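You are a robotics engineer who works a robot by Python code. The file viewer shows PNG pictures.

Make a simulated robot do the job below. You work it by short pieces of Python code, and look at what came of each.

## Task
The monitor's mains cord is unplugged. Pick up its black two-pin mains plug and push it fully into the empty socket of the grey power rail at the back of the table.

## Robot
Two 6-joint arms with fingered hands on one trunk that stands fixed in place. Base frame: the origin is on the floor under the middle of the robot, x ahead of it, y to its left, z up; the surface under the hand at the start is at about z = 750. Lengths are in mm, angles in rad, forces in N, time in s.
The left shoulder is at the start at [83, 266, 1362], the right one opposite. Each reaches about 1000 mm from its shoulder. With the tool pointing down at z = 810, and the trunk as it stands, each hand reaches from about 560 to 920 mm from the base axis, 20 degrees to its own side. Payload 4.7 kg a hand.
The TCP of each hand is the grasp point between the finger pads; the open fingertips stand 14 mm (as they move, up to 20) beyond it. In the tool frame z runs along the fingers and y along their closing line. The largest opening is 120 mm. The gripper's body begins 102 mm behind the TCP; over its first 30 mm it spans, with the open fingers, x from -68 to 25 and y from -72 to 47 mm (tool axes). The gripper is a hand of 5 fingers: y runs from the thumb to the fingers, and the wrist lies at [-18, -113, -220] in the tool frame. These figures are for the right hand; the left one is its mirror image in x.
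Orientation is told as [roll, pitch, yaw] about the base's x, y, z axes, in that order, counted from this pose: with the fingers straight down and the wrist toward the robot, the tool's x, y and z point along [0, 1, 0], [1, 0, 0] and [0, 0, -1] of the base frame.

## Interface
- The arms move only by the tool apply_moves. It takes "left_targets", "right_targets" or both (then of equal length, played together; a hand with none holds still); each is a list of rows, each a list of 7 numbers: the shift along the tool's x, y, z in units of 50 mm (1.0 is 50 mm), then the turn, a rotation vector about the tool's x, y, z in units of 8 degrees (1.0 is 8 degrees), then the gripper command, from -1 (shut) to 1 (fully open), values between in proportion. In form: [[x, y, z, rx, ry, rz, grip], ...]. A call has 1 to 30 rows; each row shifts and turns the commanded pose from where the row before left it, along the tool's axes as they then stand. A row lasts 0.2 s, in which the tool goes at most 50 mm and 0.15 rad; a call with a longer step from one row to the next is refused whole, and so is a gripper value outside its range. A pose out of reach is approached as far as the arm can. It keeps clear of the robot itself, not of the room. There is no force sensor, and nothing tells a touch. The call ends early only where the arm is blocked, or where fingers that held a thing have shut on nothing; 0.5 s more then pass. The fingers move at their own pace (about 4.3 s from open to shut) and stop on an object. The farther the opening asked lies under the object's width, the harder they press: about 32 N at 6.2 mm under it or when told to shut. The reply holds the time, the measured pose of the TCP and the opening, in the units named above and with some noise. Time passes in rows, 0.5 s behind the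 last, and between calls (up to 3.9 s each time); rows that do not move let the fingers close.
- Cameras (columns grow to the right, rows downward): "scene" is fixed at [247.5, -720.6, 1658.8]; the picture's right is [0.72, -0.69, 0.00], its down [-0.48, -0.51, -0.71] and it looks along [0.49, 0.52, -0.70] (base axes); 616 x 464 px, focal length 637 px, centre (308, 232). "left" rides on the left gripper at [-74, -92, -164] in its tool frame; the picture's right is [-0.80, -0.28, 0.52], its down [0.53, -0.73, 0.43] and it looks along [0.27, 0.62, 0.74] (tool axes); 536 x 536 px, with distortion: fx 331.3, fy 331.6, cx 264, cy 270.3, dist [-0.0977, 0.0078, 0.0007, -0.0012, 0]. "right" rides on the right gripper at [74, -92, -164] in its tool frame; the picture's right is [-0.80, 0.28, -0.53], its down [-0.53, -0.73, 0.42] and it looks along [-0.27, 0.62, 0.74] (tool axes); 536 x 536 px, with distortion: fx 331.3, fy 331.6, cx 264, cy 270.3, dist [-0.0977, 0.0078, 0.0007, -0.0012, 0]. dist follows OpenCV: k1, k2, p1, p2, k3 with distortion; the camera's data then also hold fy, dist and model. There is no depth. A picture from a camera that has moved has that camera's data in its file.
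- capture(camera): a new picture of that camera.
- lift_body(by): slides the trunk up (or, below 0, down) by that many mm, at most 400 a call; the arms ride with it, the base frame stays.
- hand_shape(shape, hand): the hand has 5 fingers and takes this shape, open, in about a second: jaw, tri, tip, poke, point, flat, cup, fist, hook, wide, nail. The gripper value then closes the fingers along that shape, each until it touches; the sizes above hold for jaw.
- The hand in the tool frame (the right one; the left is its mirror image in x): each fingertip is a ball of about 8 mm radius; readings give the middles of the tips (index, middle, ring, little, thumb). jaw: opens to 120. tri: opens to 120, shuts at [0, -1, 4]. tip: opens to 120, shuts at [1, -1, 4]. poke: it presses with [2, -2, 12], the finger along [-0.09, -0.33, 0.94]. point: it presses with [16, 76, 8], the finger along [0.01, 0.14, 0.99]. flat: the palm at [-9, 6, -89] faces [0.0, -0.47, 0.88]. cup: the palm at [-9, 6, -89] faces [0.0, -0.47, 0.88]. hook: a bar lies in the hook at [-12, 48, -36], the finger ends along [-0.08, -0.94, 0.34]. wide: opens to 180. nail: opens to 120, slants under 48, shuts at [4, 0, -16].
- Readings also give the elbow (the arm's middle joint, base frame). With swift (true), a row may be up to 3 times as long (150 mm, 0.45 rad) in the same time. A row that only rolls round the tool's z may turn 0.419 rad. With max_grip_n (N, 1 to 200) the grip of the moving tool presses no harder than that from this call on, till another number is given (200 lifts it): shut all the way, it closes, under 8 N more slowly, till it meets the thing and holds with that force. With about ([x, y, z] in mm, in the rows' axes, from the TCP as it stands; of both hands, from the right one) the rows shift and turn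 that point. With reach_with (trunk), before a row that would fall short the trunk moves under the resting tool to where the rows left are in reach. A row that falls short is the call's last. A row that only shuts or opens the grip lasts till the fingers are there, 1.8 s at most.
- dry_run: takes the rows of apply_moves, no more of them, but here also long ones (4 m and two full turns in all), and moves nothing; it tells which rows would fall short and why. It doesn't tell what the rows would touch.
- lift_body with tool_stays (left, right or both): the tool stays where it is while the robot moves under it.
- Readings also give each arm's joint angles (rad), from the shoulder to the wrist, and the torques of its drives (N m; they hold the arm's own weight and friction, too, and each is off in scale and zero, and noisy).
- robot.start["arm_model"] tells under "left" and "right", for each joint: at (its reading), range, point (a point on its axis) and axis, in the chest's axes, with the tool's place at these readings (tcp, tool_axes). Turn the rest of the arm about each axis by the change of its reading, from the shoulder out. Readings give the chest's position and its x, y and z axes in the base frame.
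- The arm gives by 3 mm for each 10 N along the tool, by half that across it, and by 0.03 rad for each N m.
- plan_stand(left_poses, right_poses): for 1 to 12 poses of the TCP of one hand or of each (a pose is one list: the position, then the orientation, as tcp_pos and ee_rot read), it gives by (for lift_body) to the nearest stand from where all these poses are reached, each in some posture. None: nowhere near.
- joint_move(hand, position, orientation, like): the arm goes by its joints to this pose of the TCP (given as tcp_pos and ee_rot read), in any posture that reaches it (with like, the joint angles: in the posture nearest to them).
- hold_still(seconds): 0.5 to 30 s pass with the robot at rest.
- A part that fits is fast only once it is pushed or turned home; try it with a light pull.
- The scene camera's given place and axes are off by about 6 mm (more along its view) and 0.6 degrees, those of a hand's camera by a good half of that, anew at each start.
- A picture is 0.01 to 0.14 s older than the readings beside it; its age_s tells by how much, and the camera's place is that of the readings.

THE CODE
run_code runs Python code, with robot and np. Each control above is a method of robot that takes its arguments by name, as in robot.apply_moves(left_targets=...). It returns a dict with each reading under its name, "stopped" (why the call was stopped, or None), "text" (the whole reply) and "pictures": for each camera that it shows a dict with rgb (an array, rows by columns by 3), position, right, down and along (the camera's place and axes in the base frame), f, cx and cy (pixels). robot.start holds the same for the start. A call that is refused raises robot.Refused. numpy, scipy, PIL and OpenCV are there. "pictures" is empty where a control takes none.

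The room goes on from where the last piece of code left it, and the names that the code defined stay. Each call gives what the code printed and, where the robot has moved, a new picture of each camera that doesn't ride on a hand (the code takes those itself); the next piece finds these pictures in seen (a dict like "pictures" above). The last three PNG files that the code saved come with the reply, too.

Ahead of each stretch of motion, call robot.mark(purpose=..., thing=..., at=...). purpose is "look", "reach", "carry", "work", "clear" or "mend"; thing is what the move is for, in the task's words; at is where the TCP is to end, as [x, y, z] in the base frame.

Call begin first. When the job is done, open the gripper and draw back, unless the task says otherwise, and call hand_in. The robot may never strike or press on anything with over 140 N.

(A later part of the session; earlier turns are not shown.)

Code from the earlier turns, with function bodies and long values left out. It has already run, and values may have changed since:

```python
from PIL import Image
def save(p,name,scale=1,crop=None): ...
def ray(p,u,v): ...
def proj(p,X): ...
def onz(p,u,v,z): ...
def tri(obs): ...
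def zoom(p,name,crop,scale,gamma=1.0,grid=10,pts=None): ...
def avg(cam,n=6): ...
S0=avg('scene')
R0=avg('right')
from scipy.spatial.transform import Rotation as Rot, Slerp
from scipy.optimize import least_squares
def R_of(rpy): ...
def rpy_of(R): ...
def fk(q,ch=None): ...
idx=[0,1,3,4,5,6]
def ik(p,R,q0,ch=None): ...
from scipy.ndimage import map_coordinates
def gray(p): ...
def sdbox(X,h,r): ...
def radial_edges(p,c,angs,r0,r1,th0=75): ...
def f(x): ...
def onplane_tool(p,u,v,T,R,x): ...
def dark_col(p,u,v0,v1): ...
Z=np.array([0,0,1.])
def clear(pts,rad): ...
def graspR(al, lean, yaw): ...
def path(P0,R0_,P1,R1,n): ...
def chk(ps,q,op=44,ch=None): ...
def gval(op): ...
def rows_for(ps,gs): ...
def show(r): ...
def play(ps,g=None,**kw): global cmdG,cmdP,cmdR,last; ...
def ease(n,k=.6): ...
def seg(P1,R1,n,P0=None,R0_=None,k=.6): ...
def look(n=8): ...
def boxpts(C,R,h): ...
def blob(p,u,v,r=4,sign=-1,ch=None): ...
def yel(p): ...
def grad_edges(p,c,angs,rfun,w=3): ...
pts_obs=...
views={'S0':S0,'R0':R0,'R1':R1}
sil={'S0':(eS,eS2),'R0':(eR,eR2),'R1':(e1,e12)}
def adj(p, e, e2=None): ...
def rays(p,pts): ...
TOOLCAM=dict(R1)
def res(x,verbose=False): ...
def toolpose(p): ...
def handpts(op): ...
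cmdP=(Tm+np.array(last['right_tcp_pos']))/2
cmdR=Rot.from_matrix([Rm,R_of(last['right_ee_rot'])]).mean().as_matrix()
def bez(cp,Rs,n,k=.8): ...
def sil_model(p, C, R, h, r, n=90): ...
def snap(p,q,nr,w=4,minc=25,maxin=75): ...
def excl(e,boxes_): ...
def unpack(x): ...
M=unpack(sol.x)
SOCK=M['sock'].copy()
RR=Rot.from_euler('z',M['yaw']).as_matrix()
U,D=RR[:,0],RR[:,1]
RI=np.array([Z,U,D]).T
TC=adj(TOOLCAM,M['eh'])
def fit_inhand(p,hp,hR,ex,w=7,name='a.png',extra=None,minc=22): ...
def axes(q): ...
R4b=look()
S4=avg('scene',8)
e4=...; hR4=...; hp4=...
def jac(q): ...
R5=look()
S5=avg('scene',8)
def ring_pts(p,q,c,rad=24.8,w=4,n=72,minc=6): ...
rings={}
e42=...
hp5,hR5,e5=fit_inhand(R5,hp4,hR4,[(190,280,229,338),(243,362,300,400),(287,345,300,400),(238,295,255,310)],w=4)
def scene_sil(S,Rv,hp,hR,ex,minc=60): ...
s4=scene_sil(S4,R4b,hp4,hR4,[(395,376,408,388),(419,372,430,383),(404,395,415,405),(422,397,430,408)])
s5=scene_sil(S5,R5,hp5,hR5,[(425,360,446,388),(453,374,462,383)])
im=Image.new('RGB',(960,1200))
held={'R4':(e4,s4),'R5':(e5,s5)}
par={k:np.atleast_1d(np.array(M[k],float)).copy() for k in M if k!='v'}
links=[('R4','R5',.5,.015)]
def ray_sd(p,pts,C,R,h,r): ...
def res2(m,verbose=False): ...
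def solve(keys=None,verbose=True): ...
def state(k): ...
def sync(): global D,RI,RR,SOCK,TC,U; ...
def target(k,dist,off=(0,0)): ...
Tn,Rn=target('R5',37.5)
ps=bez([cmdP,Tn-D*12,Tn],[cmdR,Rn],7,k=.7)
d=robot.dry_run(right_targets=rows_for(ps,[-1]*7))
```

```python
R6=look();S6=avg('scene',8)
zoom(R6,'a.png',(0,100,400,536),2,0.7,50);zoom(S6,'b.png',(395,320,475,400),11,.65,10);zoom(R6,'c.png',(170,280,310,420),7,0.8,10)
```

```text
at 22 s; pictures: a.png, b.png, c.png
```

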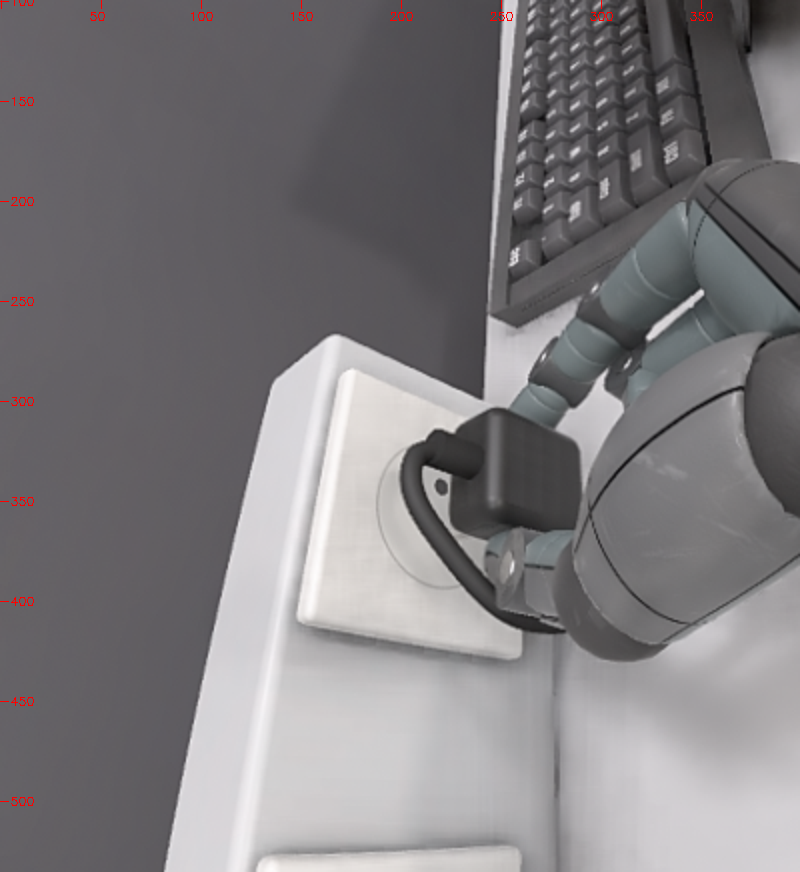

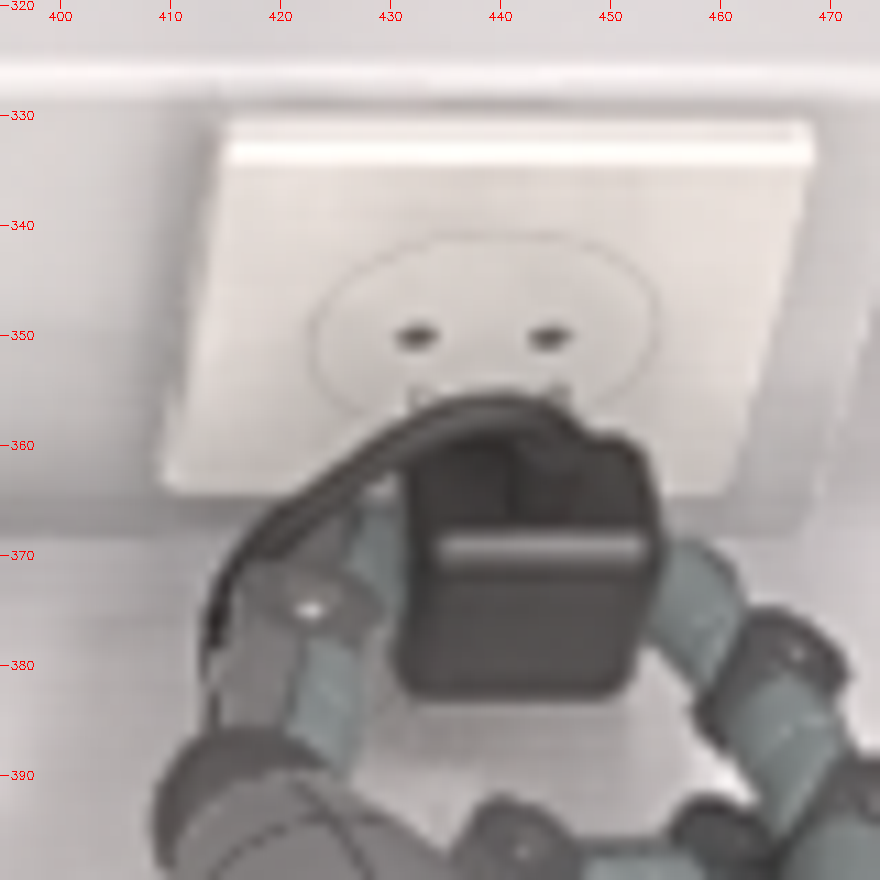

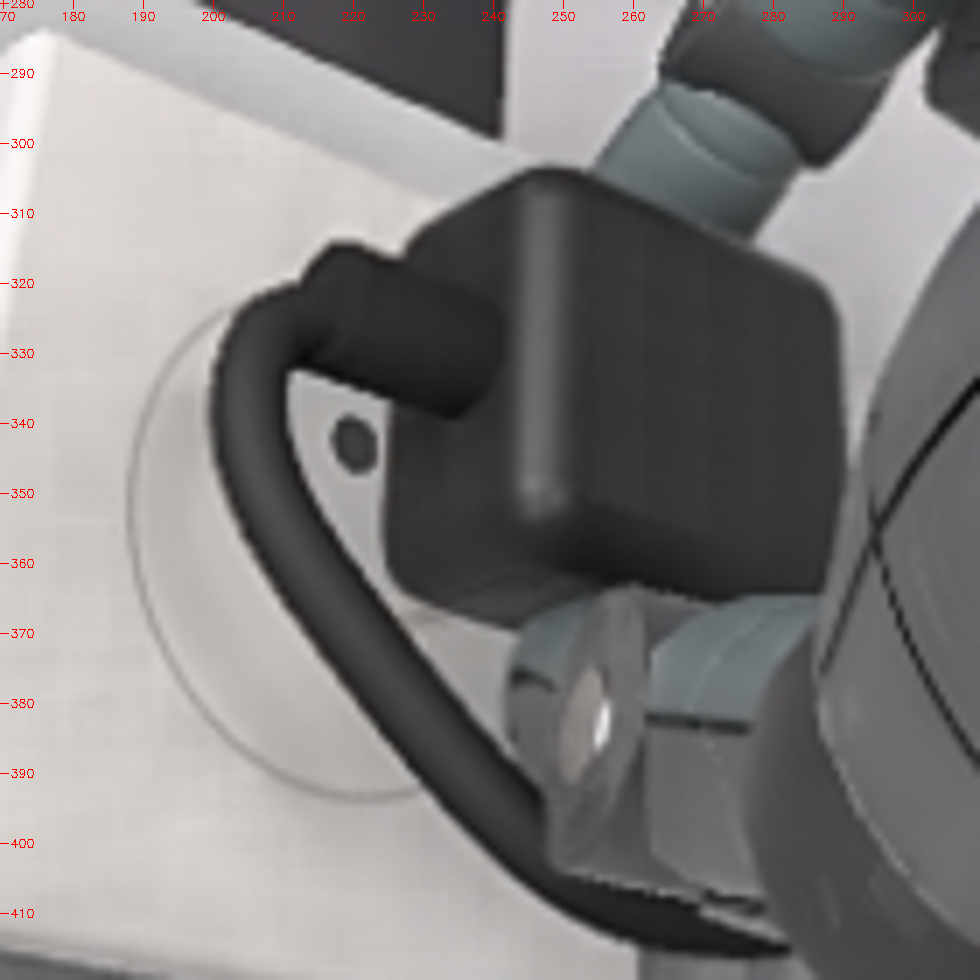

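```python
S6b=avg('scene',8)
zoom(S5,'t1.png',(440,340,616,464),5,.55,20);zoom(S6b,'t2.png',(440,340,616,464),5,.55,20)
im=Image.new('RGB',(880,1240));im.paste(Image.open('t1.png'),(0,0));im.paste(Image.open('t2.png'),(0,620));im.save('c.png')
zoom(R5,'a.png',(0,0,536,536),2,0.55,50);zoom(R6,'b.png',(0,0,536,536),2,0.55,50)
```

```text
at 22 s; pictures: c.png, a.png, b.png
```

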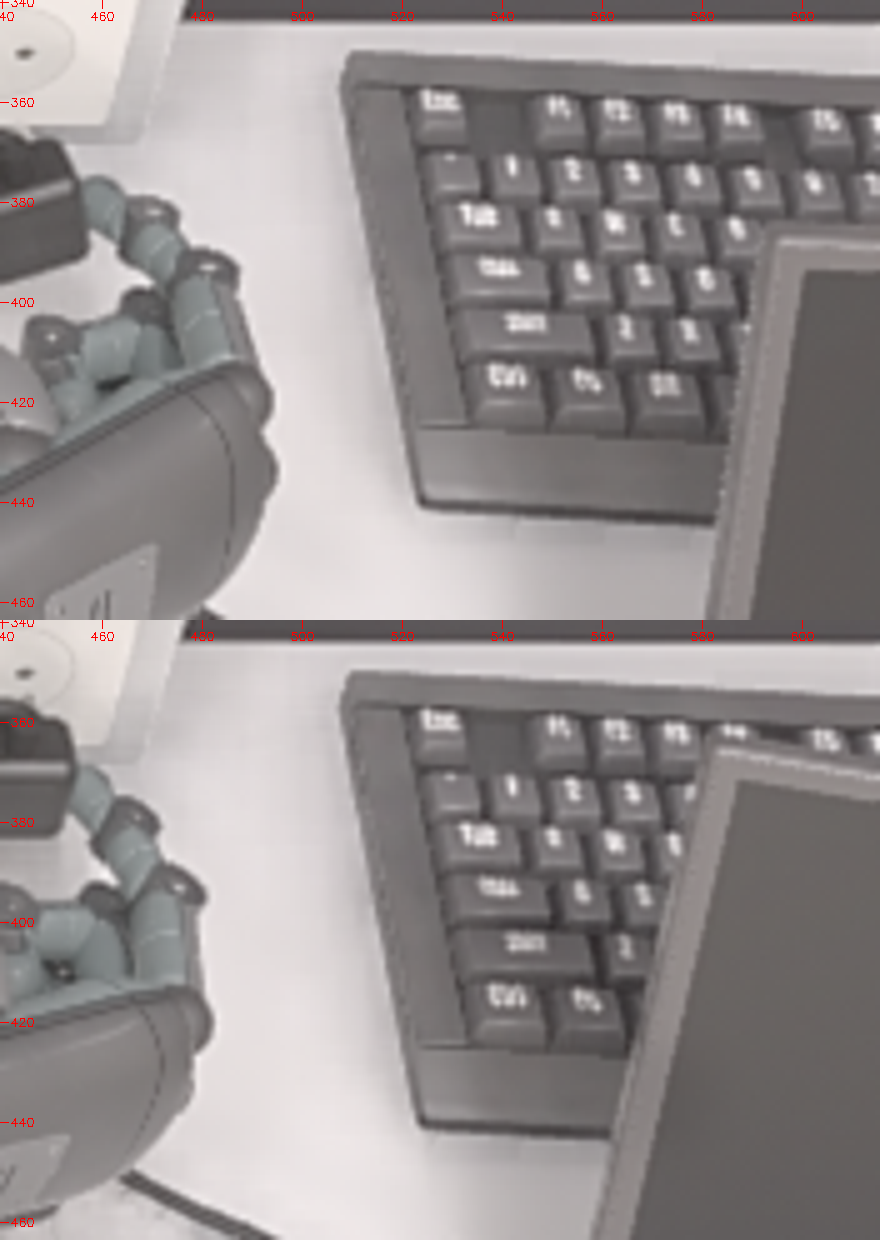

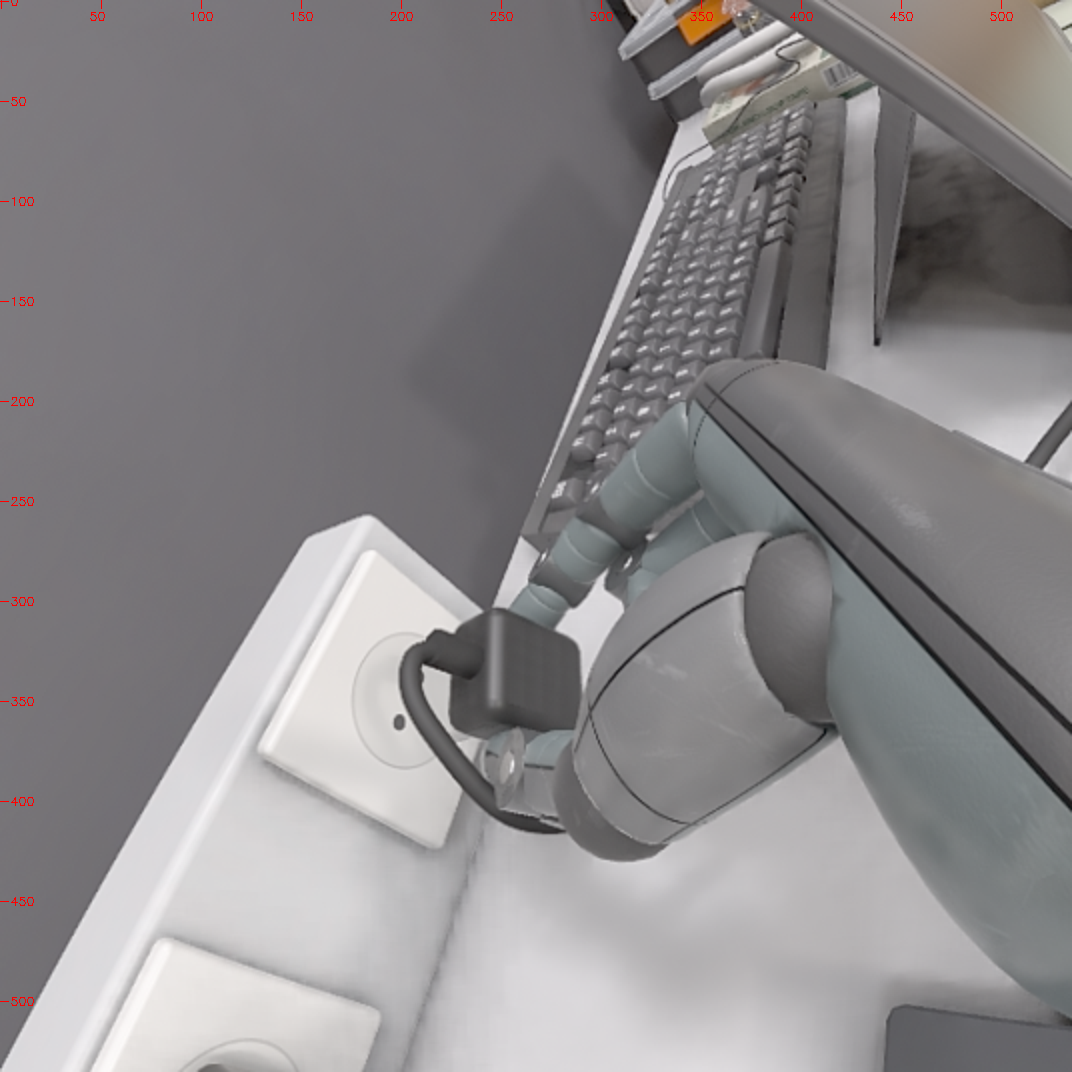

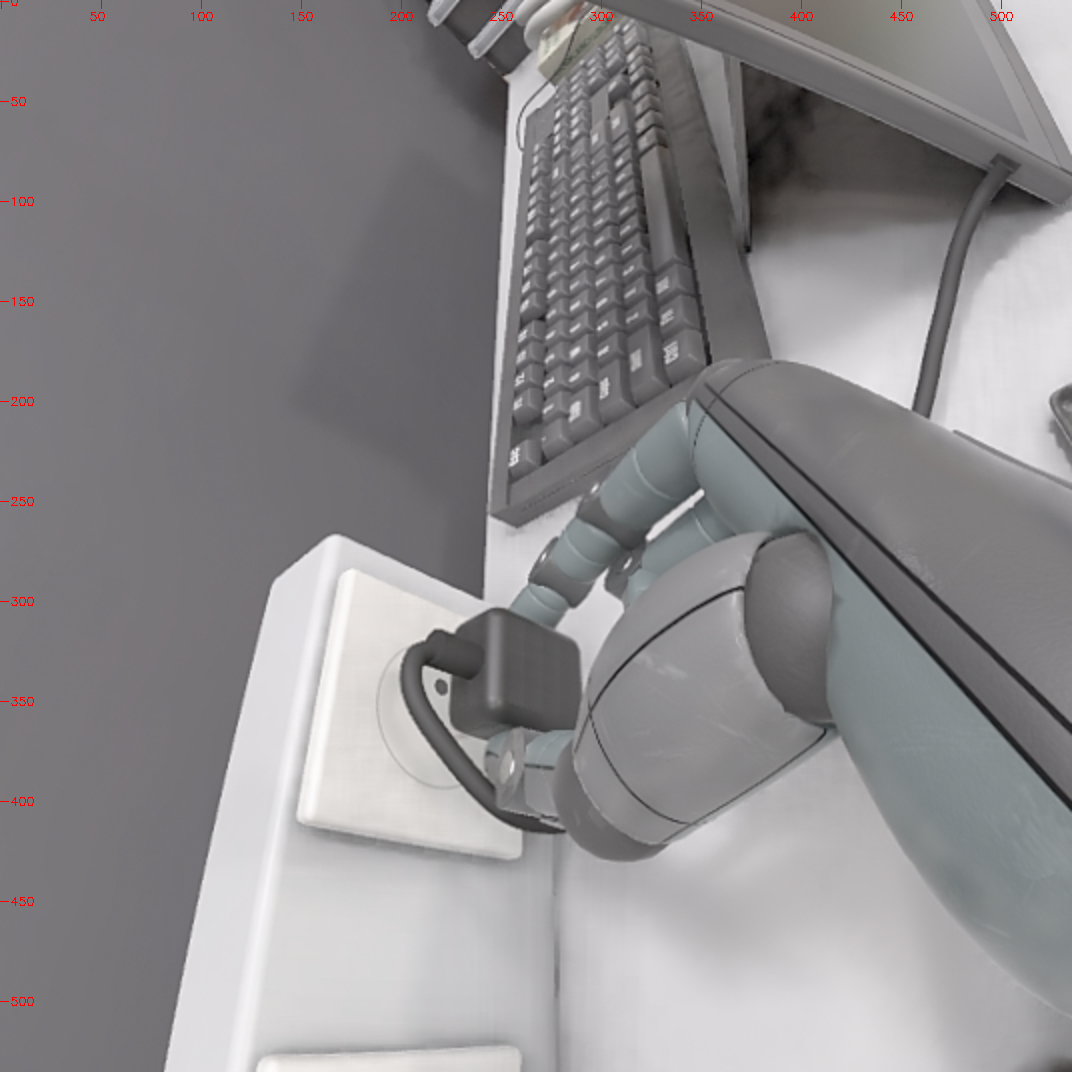

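```python
views['R6']=R6;pts_obs['R6']={'hR':(220.2,343.1)};sil['R6']=(None,None);par['vR6']=np.zeros(6)
g=gray(R6)[337:350,215:225];w=np.clip(np.median(g[0])-g-25,0,None);w[:,-1]=0;yy,xx=np.mgrid[337:350,215:225];pts_obs['R6']['hR']=((w*xx).sum()/w.sum(),(w*yy).sum()/w.sum());print(pts_obs['R6'])
rings['R6',0]=ring_pts(R6,adj(R6,par['eh']),SOCK,w=4,minc=4)
hp6,hR6,e6=fit_inhand(R6,hp5,hR5,[(190,280,229,338),(243,362,300,400),(287,345,300,400)],w=4)
s6=scene_sil(S6b,R6,par['hR5'][:3],hR6,[(425,350,448,378),(452,367,462,378)],minc=45)
held['R6']=(e6,s6);par['hR6']=par['hR5'].copy();links.append(('R5','R6',.4,.012))
solve();sync();T6,Rt6,hp,hR=state('R6')
QS=adj(S0,par['es']);Q0=adj(R0,par['eh'],par['vR0']);Q5=adj(R5,par['eh'],par['vR5']);Q6=adj(R6,par['eh'],par['vR6'])
pins=proj(QS,[T6+Rt6@(hp+hR@[0,s_*9.5,z]) for s_ in(-1,1) for z in(26,28.5,30.5)]);print(pins)
zoom(S6b,'a.png',(420,340,465,390),18,1.0,5,np.r_[s6,pins])
rel=lambda X:(X-SOCK)@RR
TL,e=tri([(QS,595,390.5),(Q0,354,167)]);print('TL0',rel(TL),e);zt=TL[2]
TR=onz(Q0,448,182,zt);print('TR0',rel(TR),'edge0',rel(onz(QS,615,390.6,zt)))
print('TL5',rel(onz(QS,593,386,zt)),'TL6',rel(onz(QS,581.5,363.5,zt)),rel(onz(QS,615,369,zt)))
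print('kick5',rel(onz(Q5,438.5,172,751)),'kick6',rel(onz(Q6,373.5,125,751)),'BL6',rel(onz(Q6,531,102,751)),'attach',rel(onz(Q6,502,81,785)),rel(onz(Q6,502,81,775)))
print('kbd front',rel(onz(QS,523,441,751)),rel(onz(QS,582,444.5,751)),rel(onz(Q5,413,178,751)),rel(onz(Q5,422,60,751)))
print('cord',tri([(Q6,462,205),(QS,492,462)]),rel(tri([(Q6,462,205),(QS,492,462)])[0]))
```

```text
{'hR': (np.float64(220.24064489748233), np.float64(343.049126701326))}
in hand [-0.36 -1.6   0.94] [  4.93  12.56 -15.61] rms 0.21975300539354803 sd [0.16 0.26 0.43] [0.68 0.7  0.32]
[[236.65 364.24]
 [231.56 366.2 ]
 [226.12 368.29]]

 S0: hL [-0.03  0.01] hR [ 0.06 -0.04] plug 0.08 0.10 | nb 0.00 0.15 | ring0 -0.15 0.10 | 
 R0: hL [ 0.12 -0.09] hR [ 0.04 -0.05] plug 0.04 0.12 | nb -0.00 0.11 | ring0 -0.16 0.14 | 
 R1: plug -0.03 0.16 | nb -0.02 0.12 | 
 R2: plug -0.05 0.19 | nb 0.01 0.20 | ring0 0.02 0.11 | ring1 0.06 0.02 | 
 R4: nb -0.02 0.09 | ring0 0.02 0.06 | ring1 0.11 0.11 | held 0.02 0.15 | heldS -0.02 0.09 | 
 R5: hL [-0.03  0.1 ] ring0 0.11 0.08 | ring1 0.14 0.07 | held 0.01 0.15 | heldS -0.05 0.12 | 
 R6: hR [ 0.01 -0.05] ring0 0.01 0.11 | held -0.02 0.22 | heldS 0.01 0.12 | 
R6 in hand [-0.39 -1.31  1.6 ] [  4.92  12.28 -15.64] 
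 centre(u,d,z) [ -0.04 -38.44  -0.4 ] rot(u,d,z) deg [-0.1  -0.1   1.09] 
 pin tips [array([-10.12,  -8.12,  -0.47]), array([ 8.88, -7.76, -0.44])] TCP [ 779.58 -464.14  819.58]
[[433.05 357.07]
 [432.81 355.74]
 [432.62 354.67]
 [445.24 356.93]
 [444.98 355.59]
 [444.77 354.52]]
TL0 [ 152.68 -158.05  140.42] [0.6, 0.6]
TR0 [ 515.68 -169.31  140.42] edge0 [ 177.27 -158.72  140.42]
TL5 [ 152.17 -152.34  140.42] TL6 [ 147.73 -119.22  140.42] [ 187.74 -127.26  140.42]
kick5 [ 217.11 -148.61  -68.62] kick6 [ 212.51 -124.06  -68.62] BL6 [ 127.09 -229.26  -68.62] attach [ 120.63 -216.57  -34.62] [ 132.83 -219.01  -44.62]
kbd front [ 121.21 -116.33  -68.62] [ 208.58 -121.37  -68.62] [ 221.97 -123.26  -68.62] [ 535.92 -139.55  -68.62]
cord (array([ 735.31, -592.27,  772.97]), [1.3, 1.3]) [  60.56 -161.97  -46.65]
at 22 s; pictures: a.png
```

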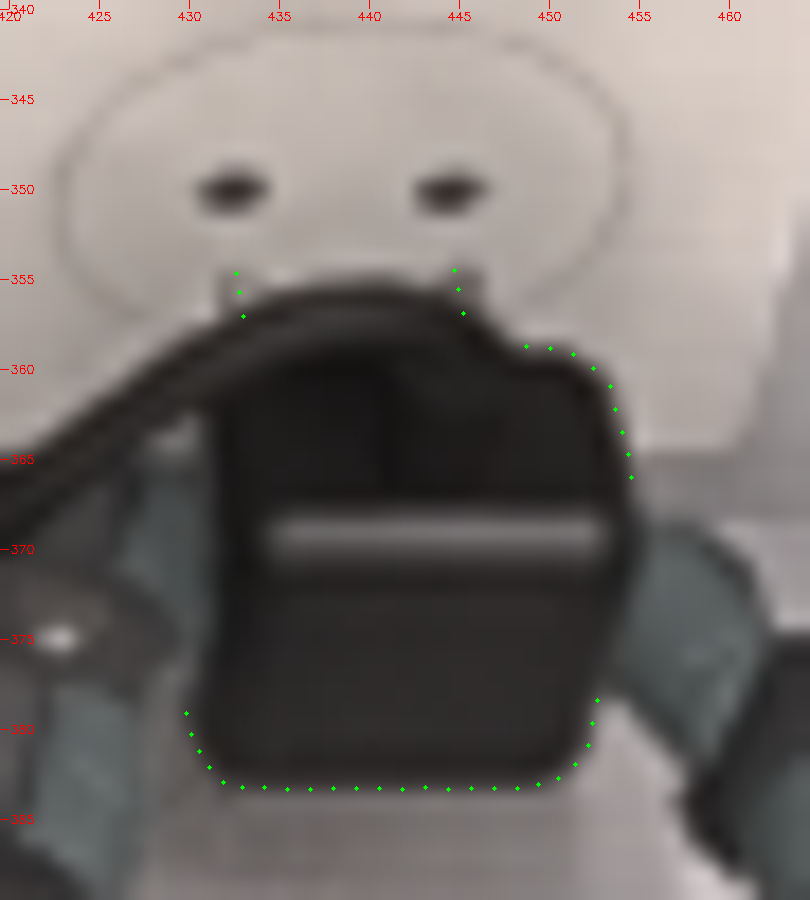

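```python
Tn,Rn=target('R6',26.0,(-0.2,0.0))
robot.mark(purpose='work',thing='black two-pin mains plug into the empty socket',at=[float(v) for v in Tn+D*14.3])
ps=bez([cmdP,Tn-D*10,Tn],[cmdR,Rn,Rn],6,k=.5)
r=play(ps,-1)
```

```text
R6 in hand [-0.39 -1.31  1.6 ] [  4.92  12.28 -15.64] 
 centre(u,d,z) [ -0.04 -38.44  -0.4 ] rot(u,d,z) deg [-0.1  -0.1   1.09] 
 pin tips [array([-10.12,  -8.12,  -0.47]), array([ 8.88, -7.76, -0.44])] TCP [ 779.58 -464.14  819.58]
t 23.4 stopped None
  right_tcp_pos [790.0, -454.9, 821.7]
  right_ee_rot [1.35, 0.265, -0.931]
  right_grip_width 27.2
  right_shape tip
  right_fingertips [[1.4, 23.3, 4.6], [-9.8, -2.7, -70.0], [-29.7, -4.6, -76.7], [-43.2, -6.8, -84.0], [-7.9, -22.0, 3.9]]
  right_joint angles [0.349, 0.429, 0.0, 0.881, 1.819, -0.215, 0.213]
  right_joint torques [20.25, 7.84, -1.32, 7.54, 0.65, -0.99, 0.21]
  right_elbow [253.9, -434.3, 1005.9]
  chest position [5.2, -0.6, 1358.1]
  err pos [ 1.33 -2.91  2.2 ] rot deg [-0.3  -0.32  0.47]
at 23 s; pictures: scene
```

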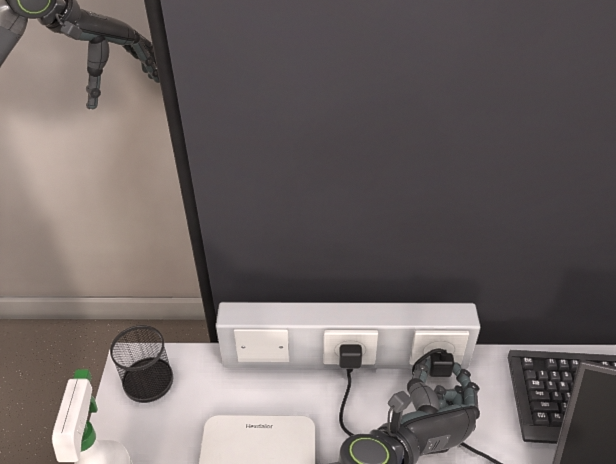

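```python
def measure(k,prev,exS,exR=[(190,280,229,338),(243,362,300,400),(287,345,300,400)],link=(1.5,.05),w=4):
    Rv=look();S=avg('scene',8);views[k]=Rv;pts_obs[k]={};sil[k]=(None,None);par['v'+k]=np.zeros(6);scenes[k]=S
    e=ring_pts(Rv,adj(Rv,par['eh']),SOCK,rad=24.5,w=3,minc=4)
    if len(e)>4: rings[k,0]=e
    hp_=par['h'+prev][:3];hR_=Rot.from_rotvec(par['h'+prev][3:]).as_matrix()
    hp_,hR_,e_=fit_inhand(Rv,hp_,hR_,exR,w=w)
    s_=scene_sil(S,Rv,hp_,hR_,exS,minc=45)
    held[k]=(e_,s_ if len(s_)>3 else None);par['h'+k]=np.r_[hp_,Rot.from_matrix(hR_).as_rotvec()];links.append((prev,k,*link))
    solve(['v'+k,'h'+k],False);out=state(k);print(len(e),par['v'+k])
    zoom(S,'b.png',(395,315,475,395),11,.65,10,s_);zoom(Rv,'c.png',(0,0,536,536),2,0.6,50)
    return out
scenes={}
measure('R7','R6',[(425,340,448,371),(451,360,462,372)]);
```

```text
in hand [-0.35 -1.45  1.33] [  5.4   12.36 -15.51] rms 0.16964939722439024 sd [0.16 0.26 0.42] [0.67 0.66 0.32]
[[236.9  364.46]
 [231.82 366.48]
 [226.4  368.64]]
R7 in hand [-0.49 -1.27  1.64] [  5.36  12.36 -15.49] 
 centre(u,d,z) [ -0.08 -26.2   -0.64] rot(u,d,z) deg [0.19 0.1  0.37] 
 pin tips [array([-9.78,  4.24, -0.52]), array([ 9.22,  4.36, -0.55])] TCP [ 788.14 -455.47  819.45]
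0 [ 0.67 -0.22 -0.02  0.    0.   -0.  ]
at 23 s; pictures: a.png, b.png, c.png
```

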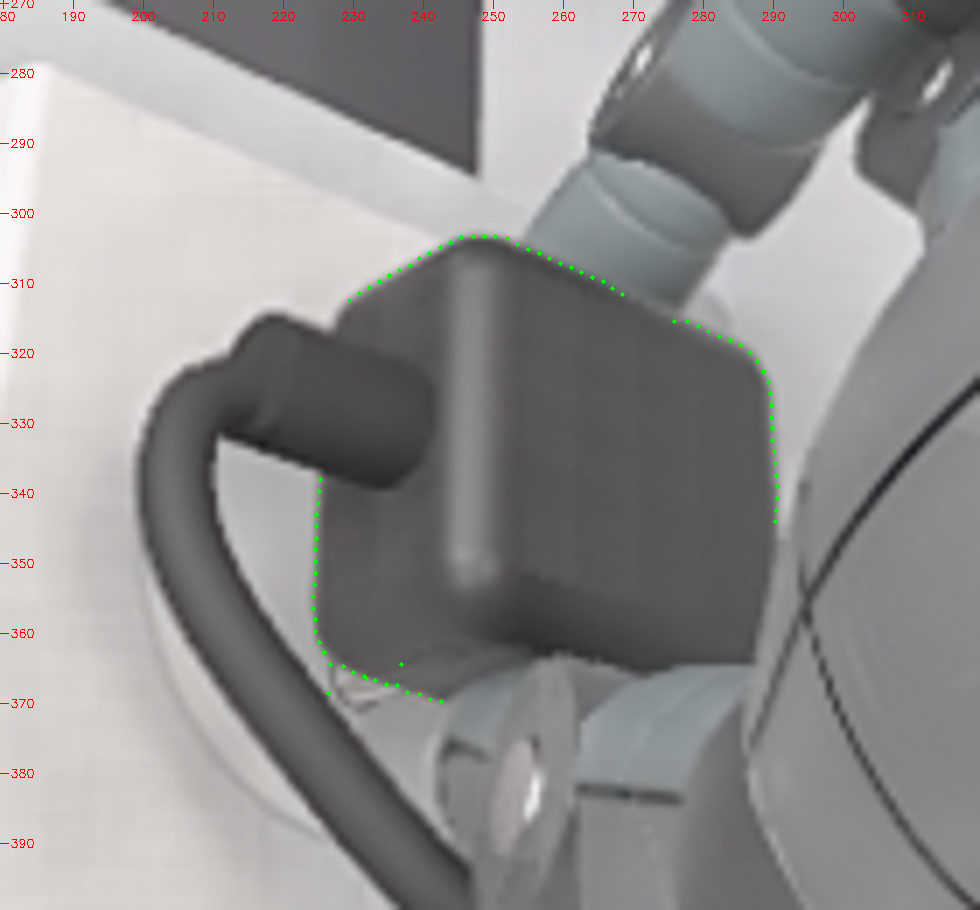

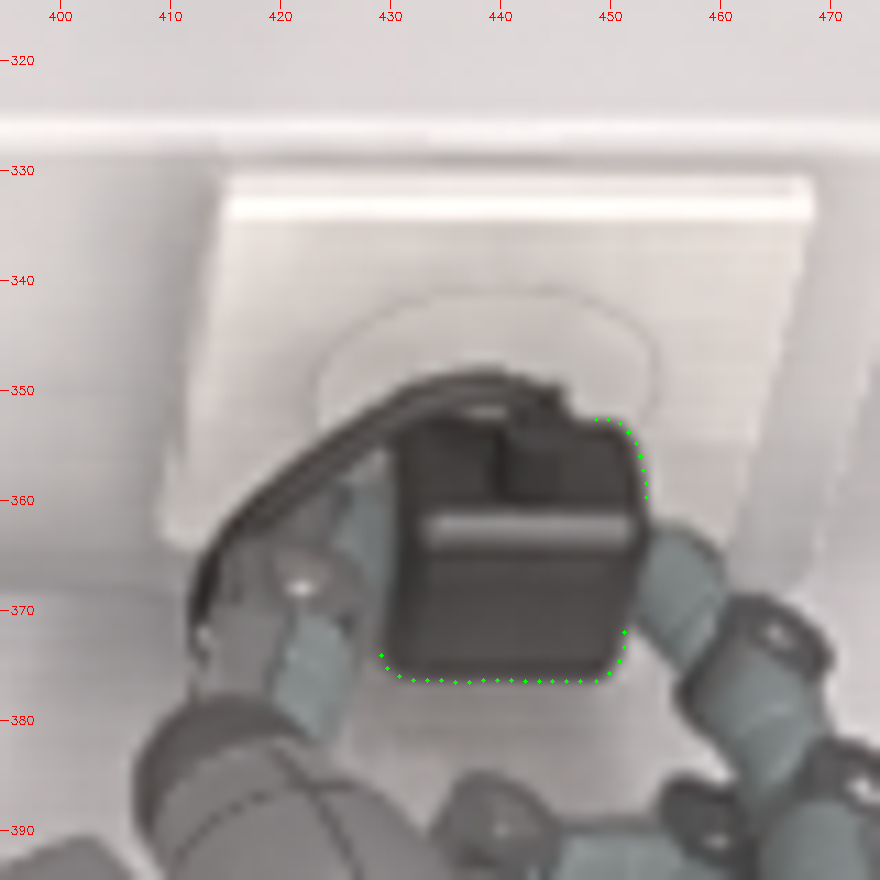

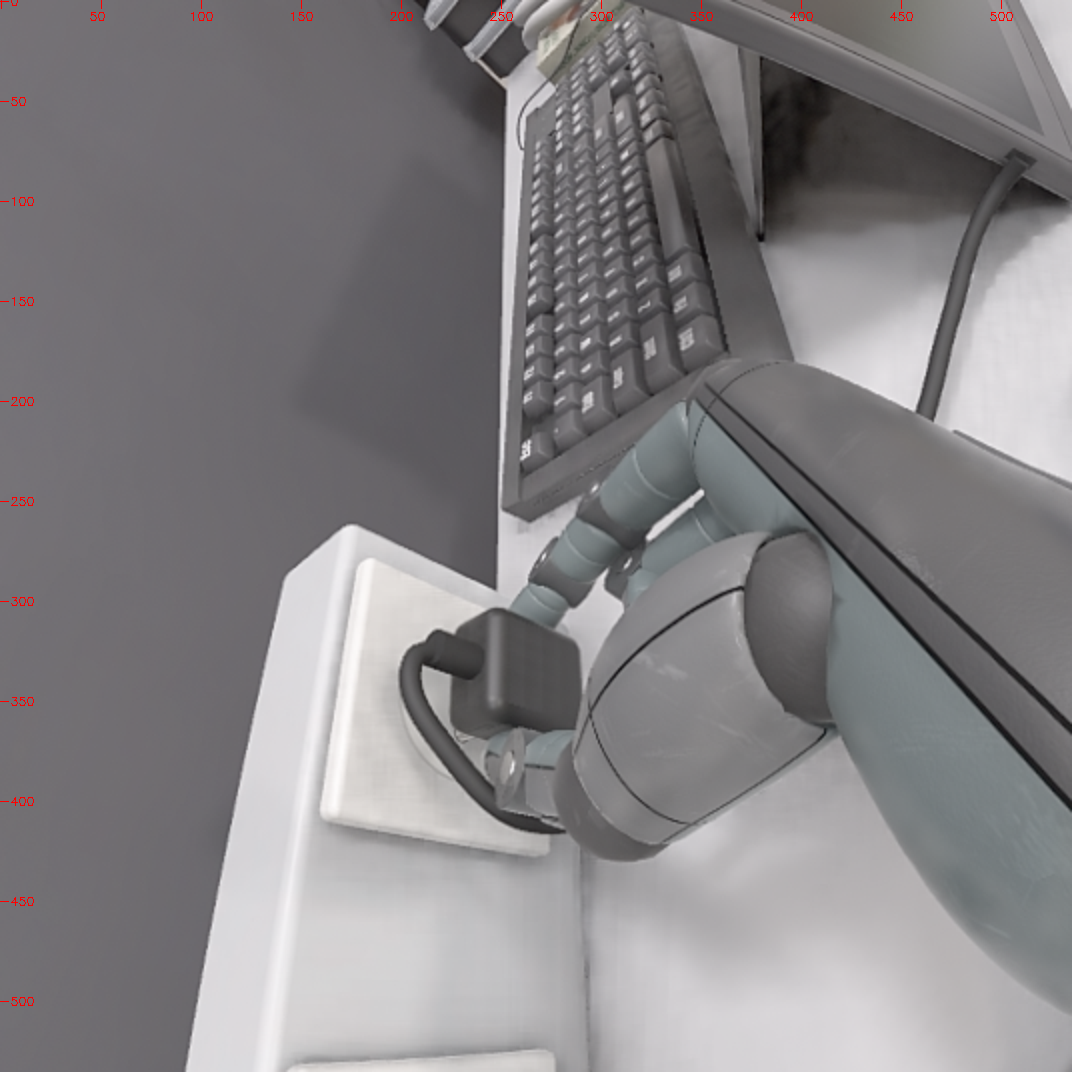

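```python
ps=seg(cmdP+D*18.5+Z*.2,cmdR,8,k=.5)
r=play(ps,-1)
```

```text
t 25.3 stopped None
  right_tcp_pos [795.9, -446.4, 820.2]
  right_ee_rot [1.345, 0.271, -0.931]
  right_grip_width 27.3
  right_shape tip
  right_fingertips [[0.6, 23.4, 4.0], [-9.8, -2.7, -70.0], [-29.7, -4.6, -76.7], [-43.2, -6.8, -84.0], [-7.5, -23.1, 2.8]]
  right_joint angles [0.375, 0.417, 0.0, 0.848, 1.812, -0.213, 0.206]
  right_joint torques [28.28, 2.93, -1.33, 9.93, 0.79, -1.58, 0.19]
  right_elbow [261.7, -428.2, 1005.5]
  chest position [4.1, -2.4, 1358.3]
  err pos [-5.85 -7.49  0.5 ] rot deg [-0.19  0.11  0.55]
at 25 s; pictures: scene
```

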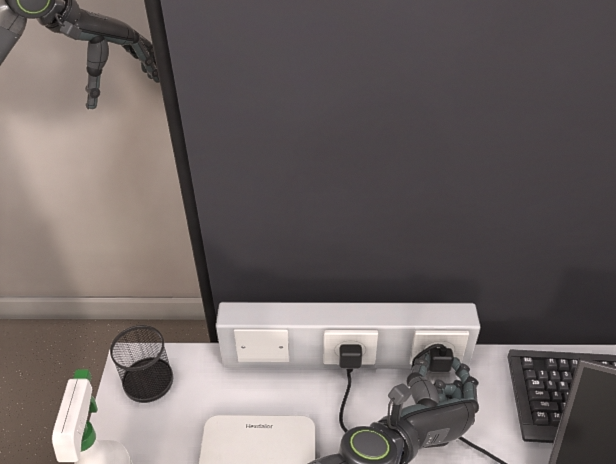

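```python
measure('R8','R7',[(420,330,447,363),(450,352,462,365)]);
```

```text
in hand [-0.83 -0.95  1.69] [  5.52  13.41 -15.47] rms 0.13200209107797675 sd [0.16 0.27 0.43] [0.66 0.65 0.32]
[[237.1  364.14]
 [231.91 366.14]
 [226.38 368.28]]
R8 in hand [-0.94 -0.83  1.92] [  5.46  13.52 -15.55] 
 centre(u,d,z) [  0.62 -15.86  -2.07] rot(u,d,z) deg [1.12 0.19 0.52] 
 pin tips [array([-9.16, 14.55, -1.44]), array([ 9.84, 14.72, -1.5 ])] TCP [ 795.64 -448.51  818.62]
0 [ 1.48 -0.34  0.04  0.    0.   -0.  ]
at 25 s; pictures: a.png, b.png, c.png
```

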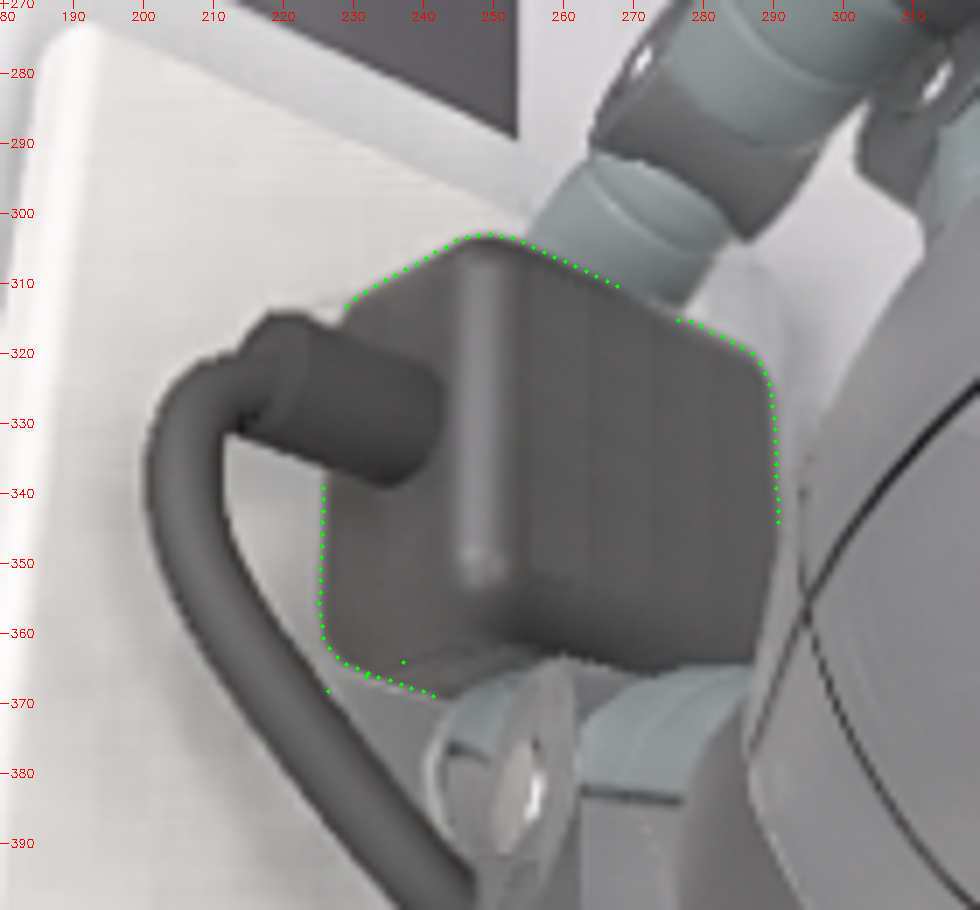

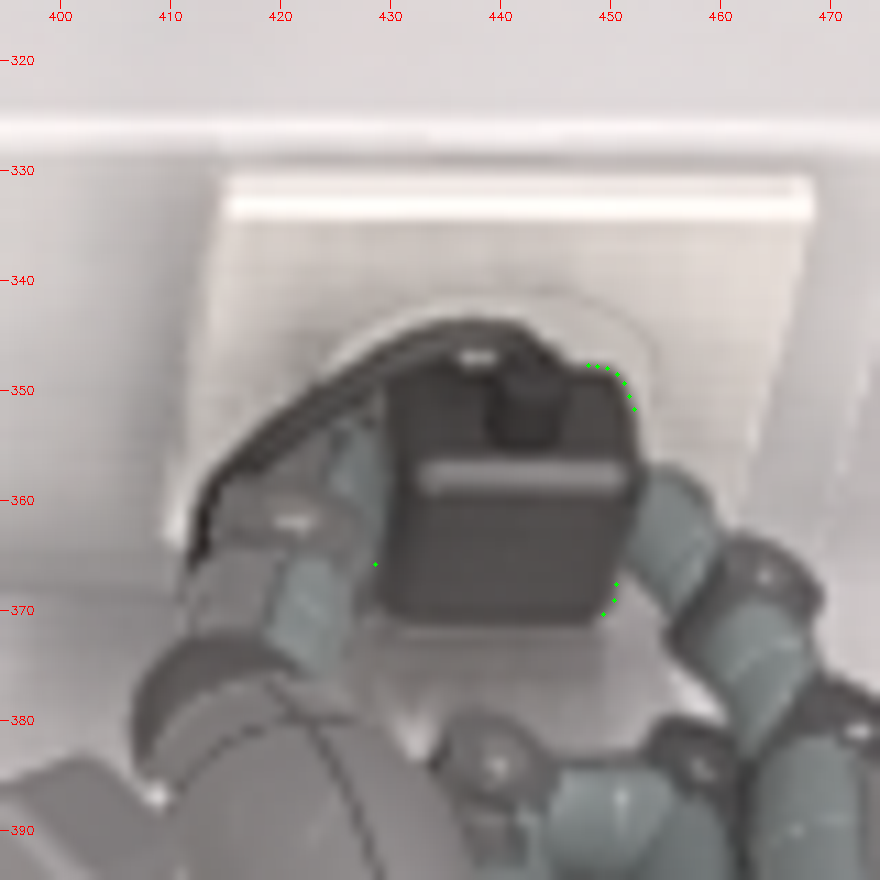

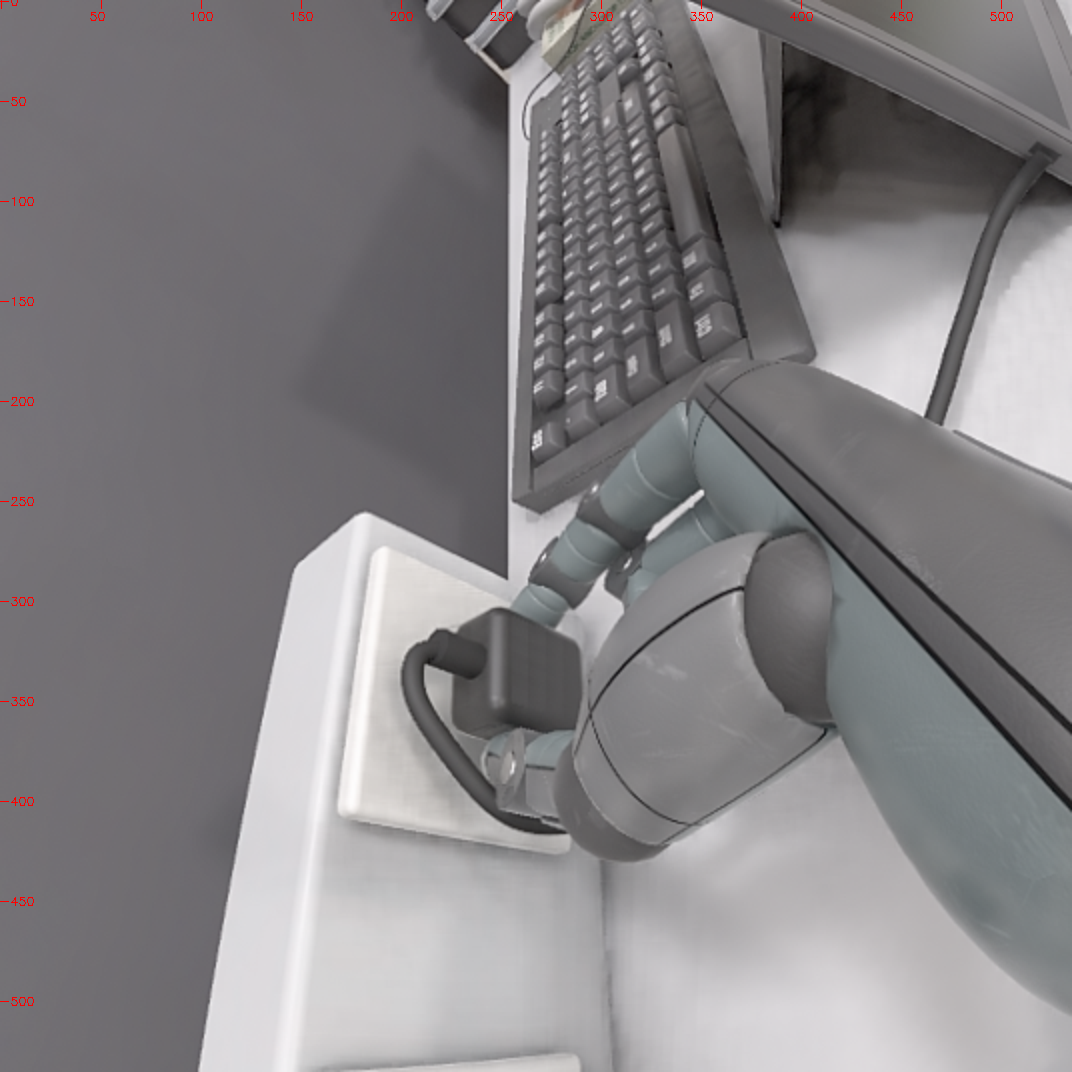

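```python
q=np.array(last['right_joint angles']);T,R,pts,ax=jac(q)
J=np.array([np.cross(ax[i],T-pts[i])/1000 for i in idx]);dt=(np.array(last['right_joint torques'])-[20.25,7.84,-1.32,7.54,0.65,-0.99,0.21])[idx]
wt=np.array([1,1,2,5,5,5.]);F=np.linalg.lstsq(J*wt[:,None],dt*wt,rcond=None)[0];print('force by hand (u,d,z)',F@RR,J@F-dt)
R8=views['R8'];Q8=adj(R8,par['eh'],par['vR8']*.4);S8=scenes['R8']
cS=np.array([(440,344.8),(436,345),(431,347),(426,350),(421,353.2),(416,357.2),(413.3,361),(412.3,365),(412.5,368)]);cS=np.concatenate([np.linspace(a,b,12) for a,b in zip(cS[:-1],cS[1:])])
for uv in [(206,340),(211,357),(220,372),(230,385),(240,396.5),(250,405),(262,411),(274,412)]:
    best=min(((tri([(Q8,*uv),(QS,*c)]),c) for c in cS),key=lambda t:t[0][1][0]);print(uv,rel(best[0][0]),best[0][1],best[1])
T8,Rt8=toolpose(adj(R8,par['vR8']*.4))
tp=[T8+Rt8@np.array(t) for t in last['right_fingertips']];print([rel(t) for t in tp]);
zoom(S8,'b.png',(400,330,470,385),14,.8,10,proj(QS,tp));zoom(R8,'a.png',(215,345,295,430),11,.8,10,proj(Q8,tp))
```

```text
force by hand (u,d,z) [ 6.38 14.26 -2.56] [-0.05  0.04  0.09 -0.07  0.01  0.01]
(206, 340) [-12.4  -19.06  39.77] [0.1, 0.1] [435.55 345.18]
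(211, 357) [-23.46 -25.5   40.47] [0.0, 0.0] [428.73 348.36]
(220, 372) [-30.05 -27.26  35.88] [0.1, 0.1] [424.18 351.16]
(230, 385) [-35.68 -28.83  30.87] [0.0, 0.0] [420.09 353.93]
(240, 396.5) [-39.94 -29.18  24.82] [0.1, 0.1] [416.91 356.47]
(250, 405) [-44.58 -34.37  23.12] [0.0, 0.0] [414.04 359.96]
(262, 411) [-42.94 -24.02   5.46] [0.3, 0.3] [413.3 361. ]
(274, 412) [-34.66   2.83 -30.95] [0.0, 0.0] [414.04 359.96]
[array([ 24.07, -16.09,  -6.86]), array([ -9.92, -86.37,   6.19]), array([-18.05, -96.25, -10.57]), array([ -24.66, -105.51,  -21.1 ]), array([-22.72, -12.25,  -1.81])]
at 25 s; pictures: b.png, a.png
```

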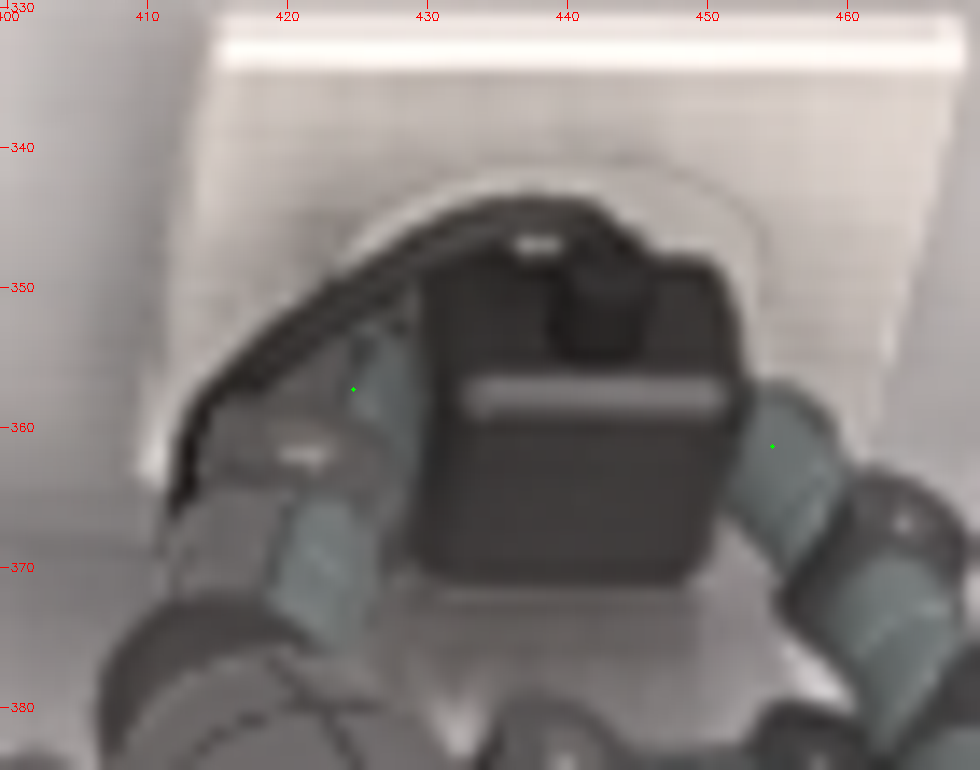

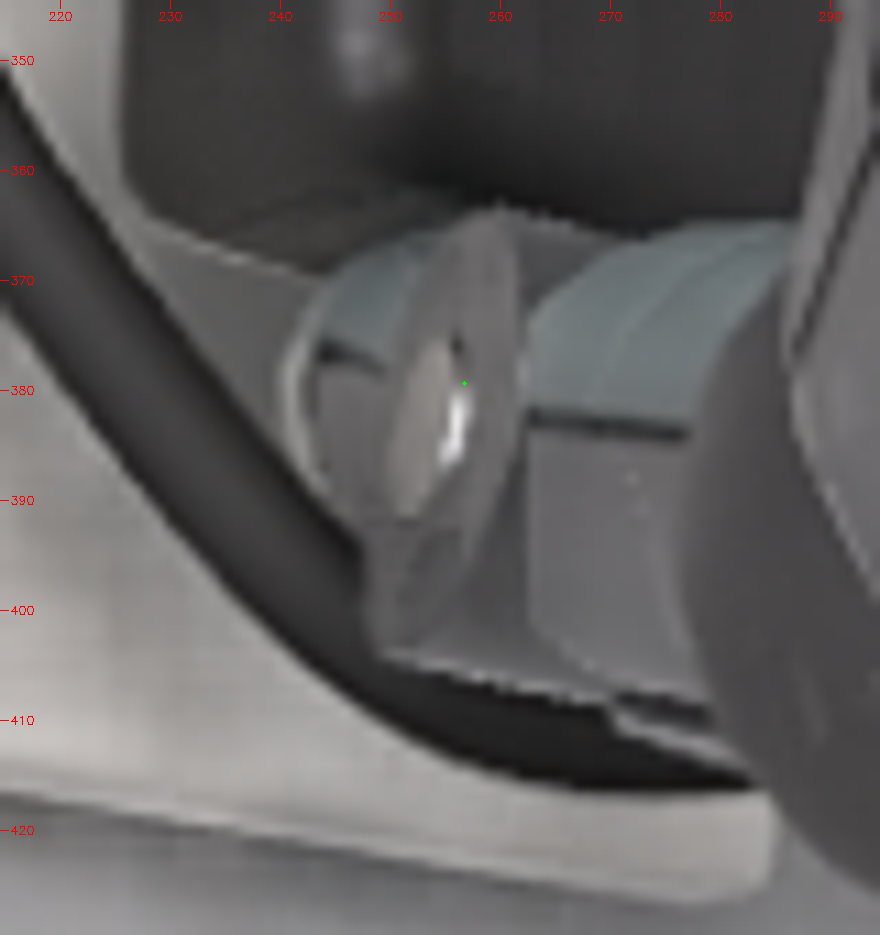

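```python
P_free=cmdP-D*18.5  # command at which the plug stood 26.2 mm out, unloaded
ps=seg(cmdP+D*12-U*3+Z*1.0,cmdR,6,k=.5)
r=play(ps,-1)
def force():
    q=np.array(last['right_joint angles']);T,R,pts,ax=jac(q)
    J=np.array([np.cross(ax[i],T-pts[i])/1000 for i in idx]);dt=(np.array(last['right_joint torques'])-[20.7,7.7,-1.32,7.54,0.65,-0.99,0.21])[idx]
    F=np.linalg.lstsq(J*wt[:,None],dt*wt,rcond=None)[0];print('force by hand (u,d,z)',F@RR,J@F-dt)
force()
```

```text
t 27.3 stopped None
  right_tcp_pos [798.6, -445.3, 820.8]
  right_ee_rot [1.342, 0.271, -0.931]
  right_grip_width 27.7
  right_shape tip
  right_fingertips [[0.9, 24.4, 4.5], [-9.8, -2.7, -70.0], [-29.7, -4.6, -76.7], [-43.2, -6.8, -84.0], [-7.6, -21.9, 2.2]]
  right_joint angles [0.384, 0.412, 0.0, 0.843, 1.778, -0.209, 0.23]
  right_joint torques [32.96, -7.3, -1.17, 12.47, 0.59, -3.74, -0.15]
  right_elbow [267.1, -425.1, 1008.3]
  chest position [2.3, -3.8, 1356.8]
  err pos [ -9.52 -16.99   0.1 ] rot deg [-0.28  0.24  0.6 ]
force by hand (u,d,z) [ 4.13 27.91 -5.66] [ 0.68  0.86 -0.29 -0.07 -0.13  0.12]
at 27 s; pictures: scene
```

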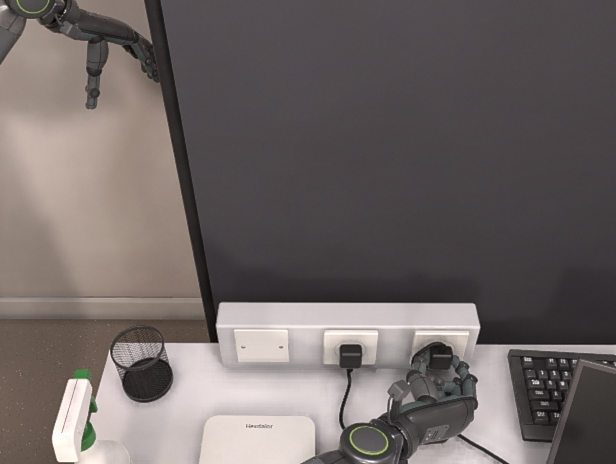

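```python
measure('R9','R8',[(420,325,447,366),(449,349,462,363)]);
def prof(S,u0,u1):
    g=gray(S)[340:385,u0:u1].mean(1);vs=np.arange(0,44,.05);f=map_coordinates(g,[vs],order=3);return vs+340,f
for k,S,u in [('R7',scenes['R7'],(436,447)),('R8',scenes['R8'],(436,447)),('R9',scenes['R9'],(435,446)),('nb',S0,(352,358))]:
    print(k,gray(S)[350:380,u[0]:u[1]].mean(1).round().astype(int))
```

```text
in hand [-1.25 -0.06  1.81] [  5.02  13.31 -15.13] rms 0.13365748367920446 sd [0.21 0.38 0.58] [0.68 0.69 0.34]
[[237.88 362.92]
 [232.72 364.86]
 [227.21 366.93]]
R9 in hand [-1.32 -0.01  1.93] [  5.14  13.38 -15.16] 
 centre(u,d,z) [  0.18 -11.8   -2.27] rot(u,d,z) deg [0.91 0.68 0.11] 
 pin tips [array([-9.37, 18.68, -1.67]), array([ 9.63, 18.72, -1.9 ])] TCP [ 797.86 -444.73  819.  ]
0 [ 1.42 -0.27 -0.03  0.    0.   -0.  ]
R7 [ 54  45  49  31  29  29  26  26  27  27  26  53 106  86  53  34  40  39  37  39  40  41  43  44  44  36  45  92  95  97]
R8 [29 27 26 26 27 27 46 94 92 60 39 41 42 41 42 43 43 43 44 44 40 44 70 68 75 77 77 85 90 89]
R9 [ 27  28  28  27  53 105  85  52  35  42  41  40  41  42  43  44  45  44  40  52  64  61  64  66  66  70  74  78  78  81]
nb [ 44  43  47  80 103  86  57  50  52  53  54  54  55  55  55  54  51  53  92 121 126 134 136 135 139 144 144 147 151 157]
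at 27 s; pictures: a.png, b.png, c.png
```

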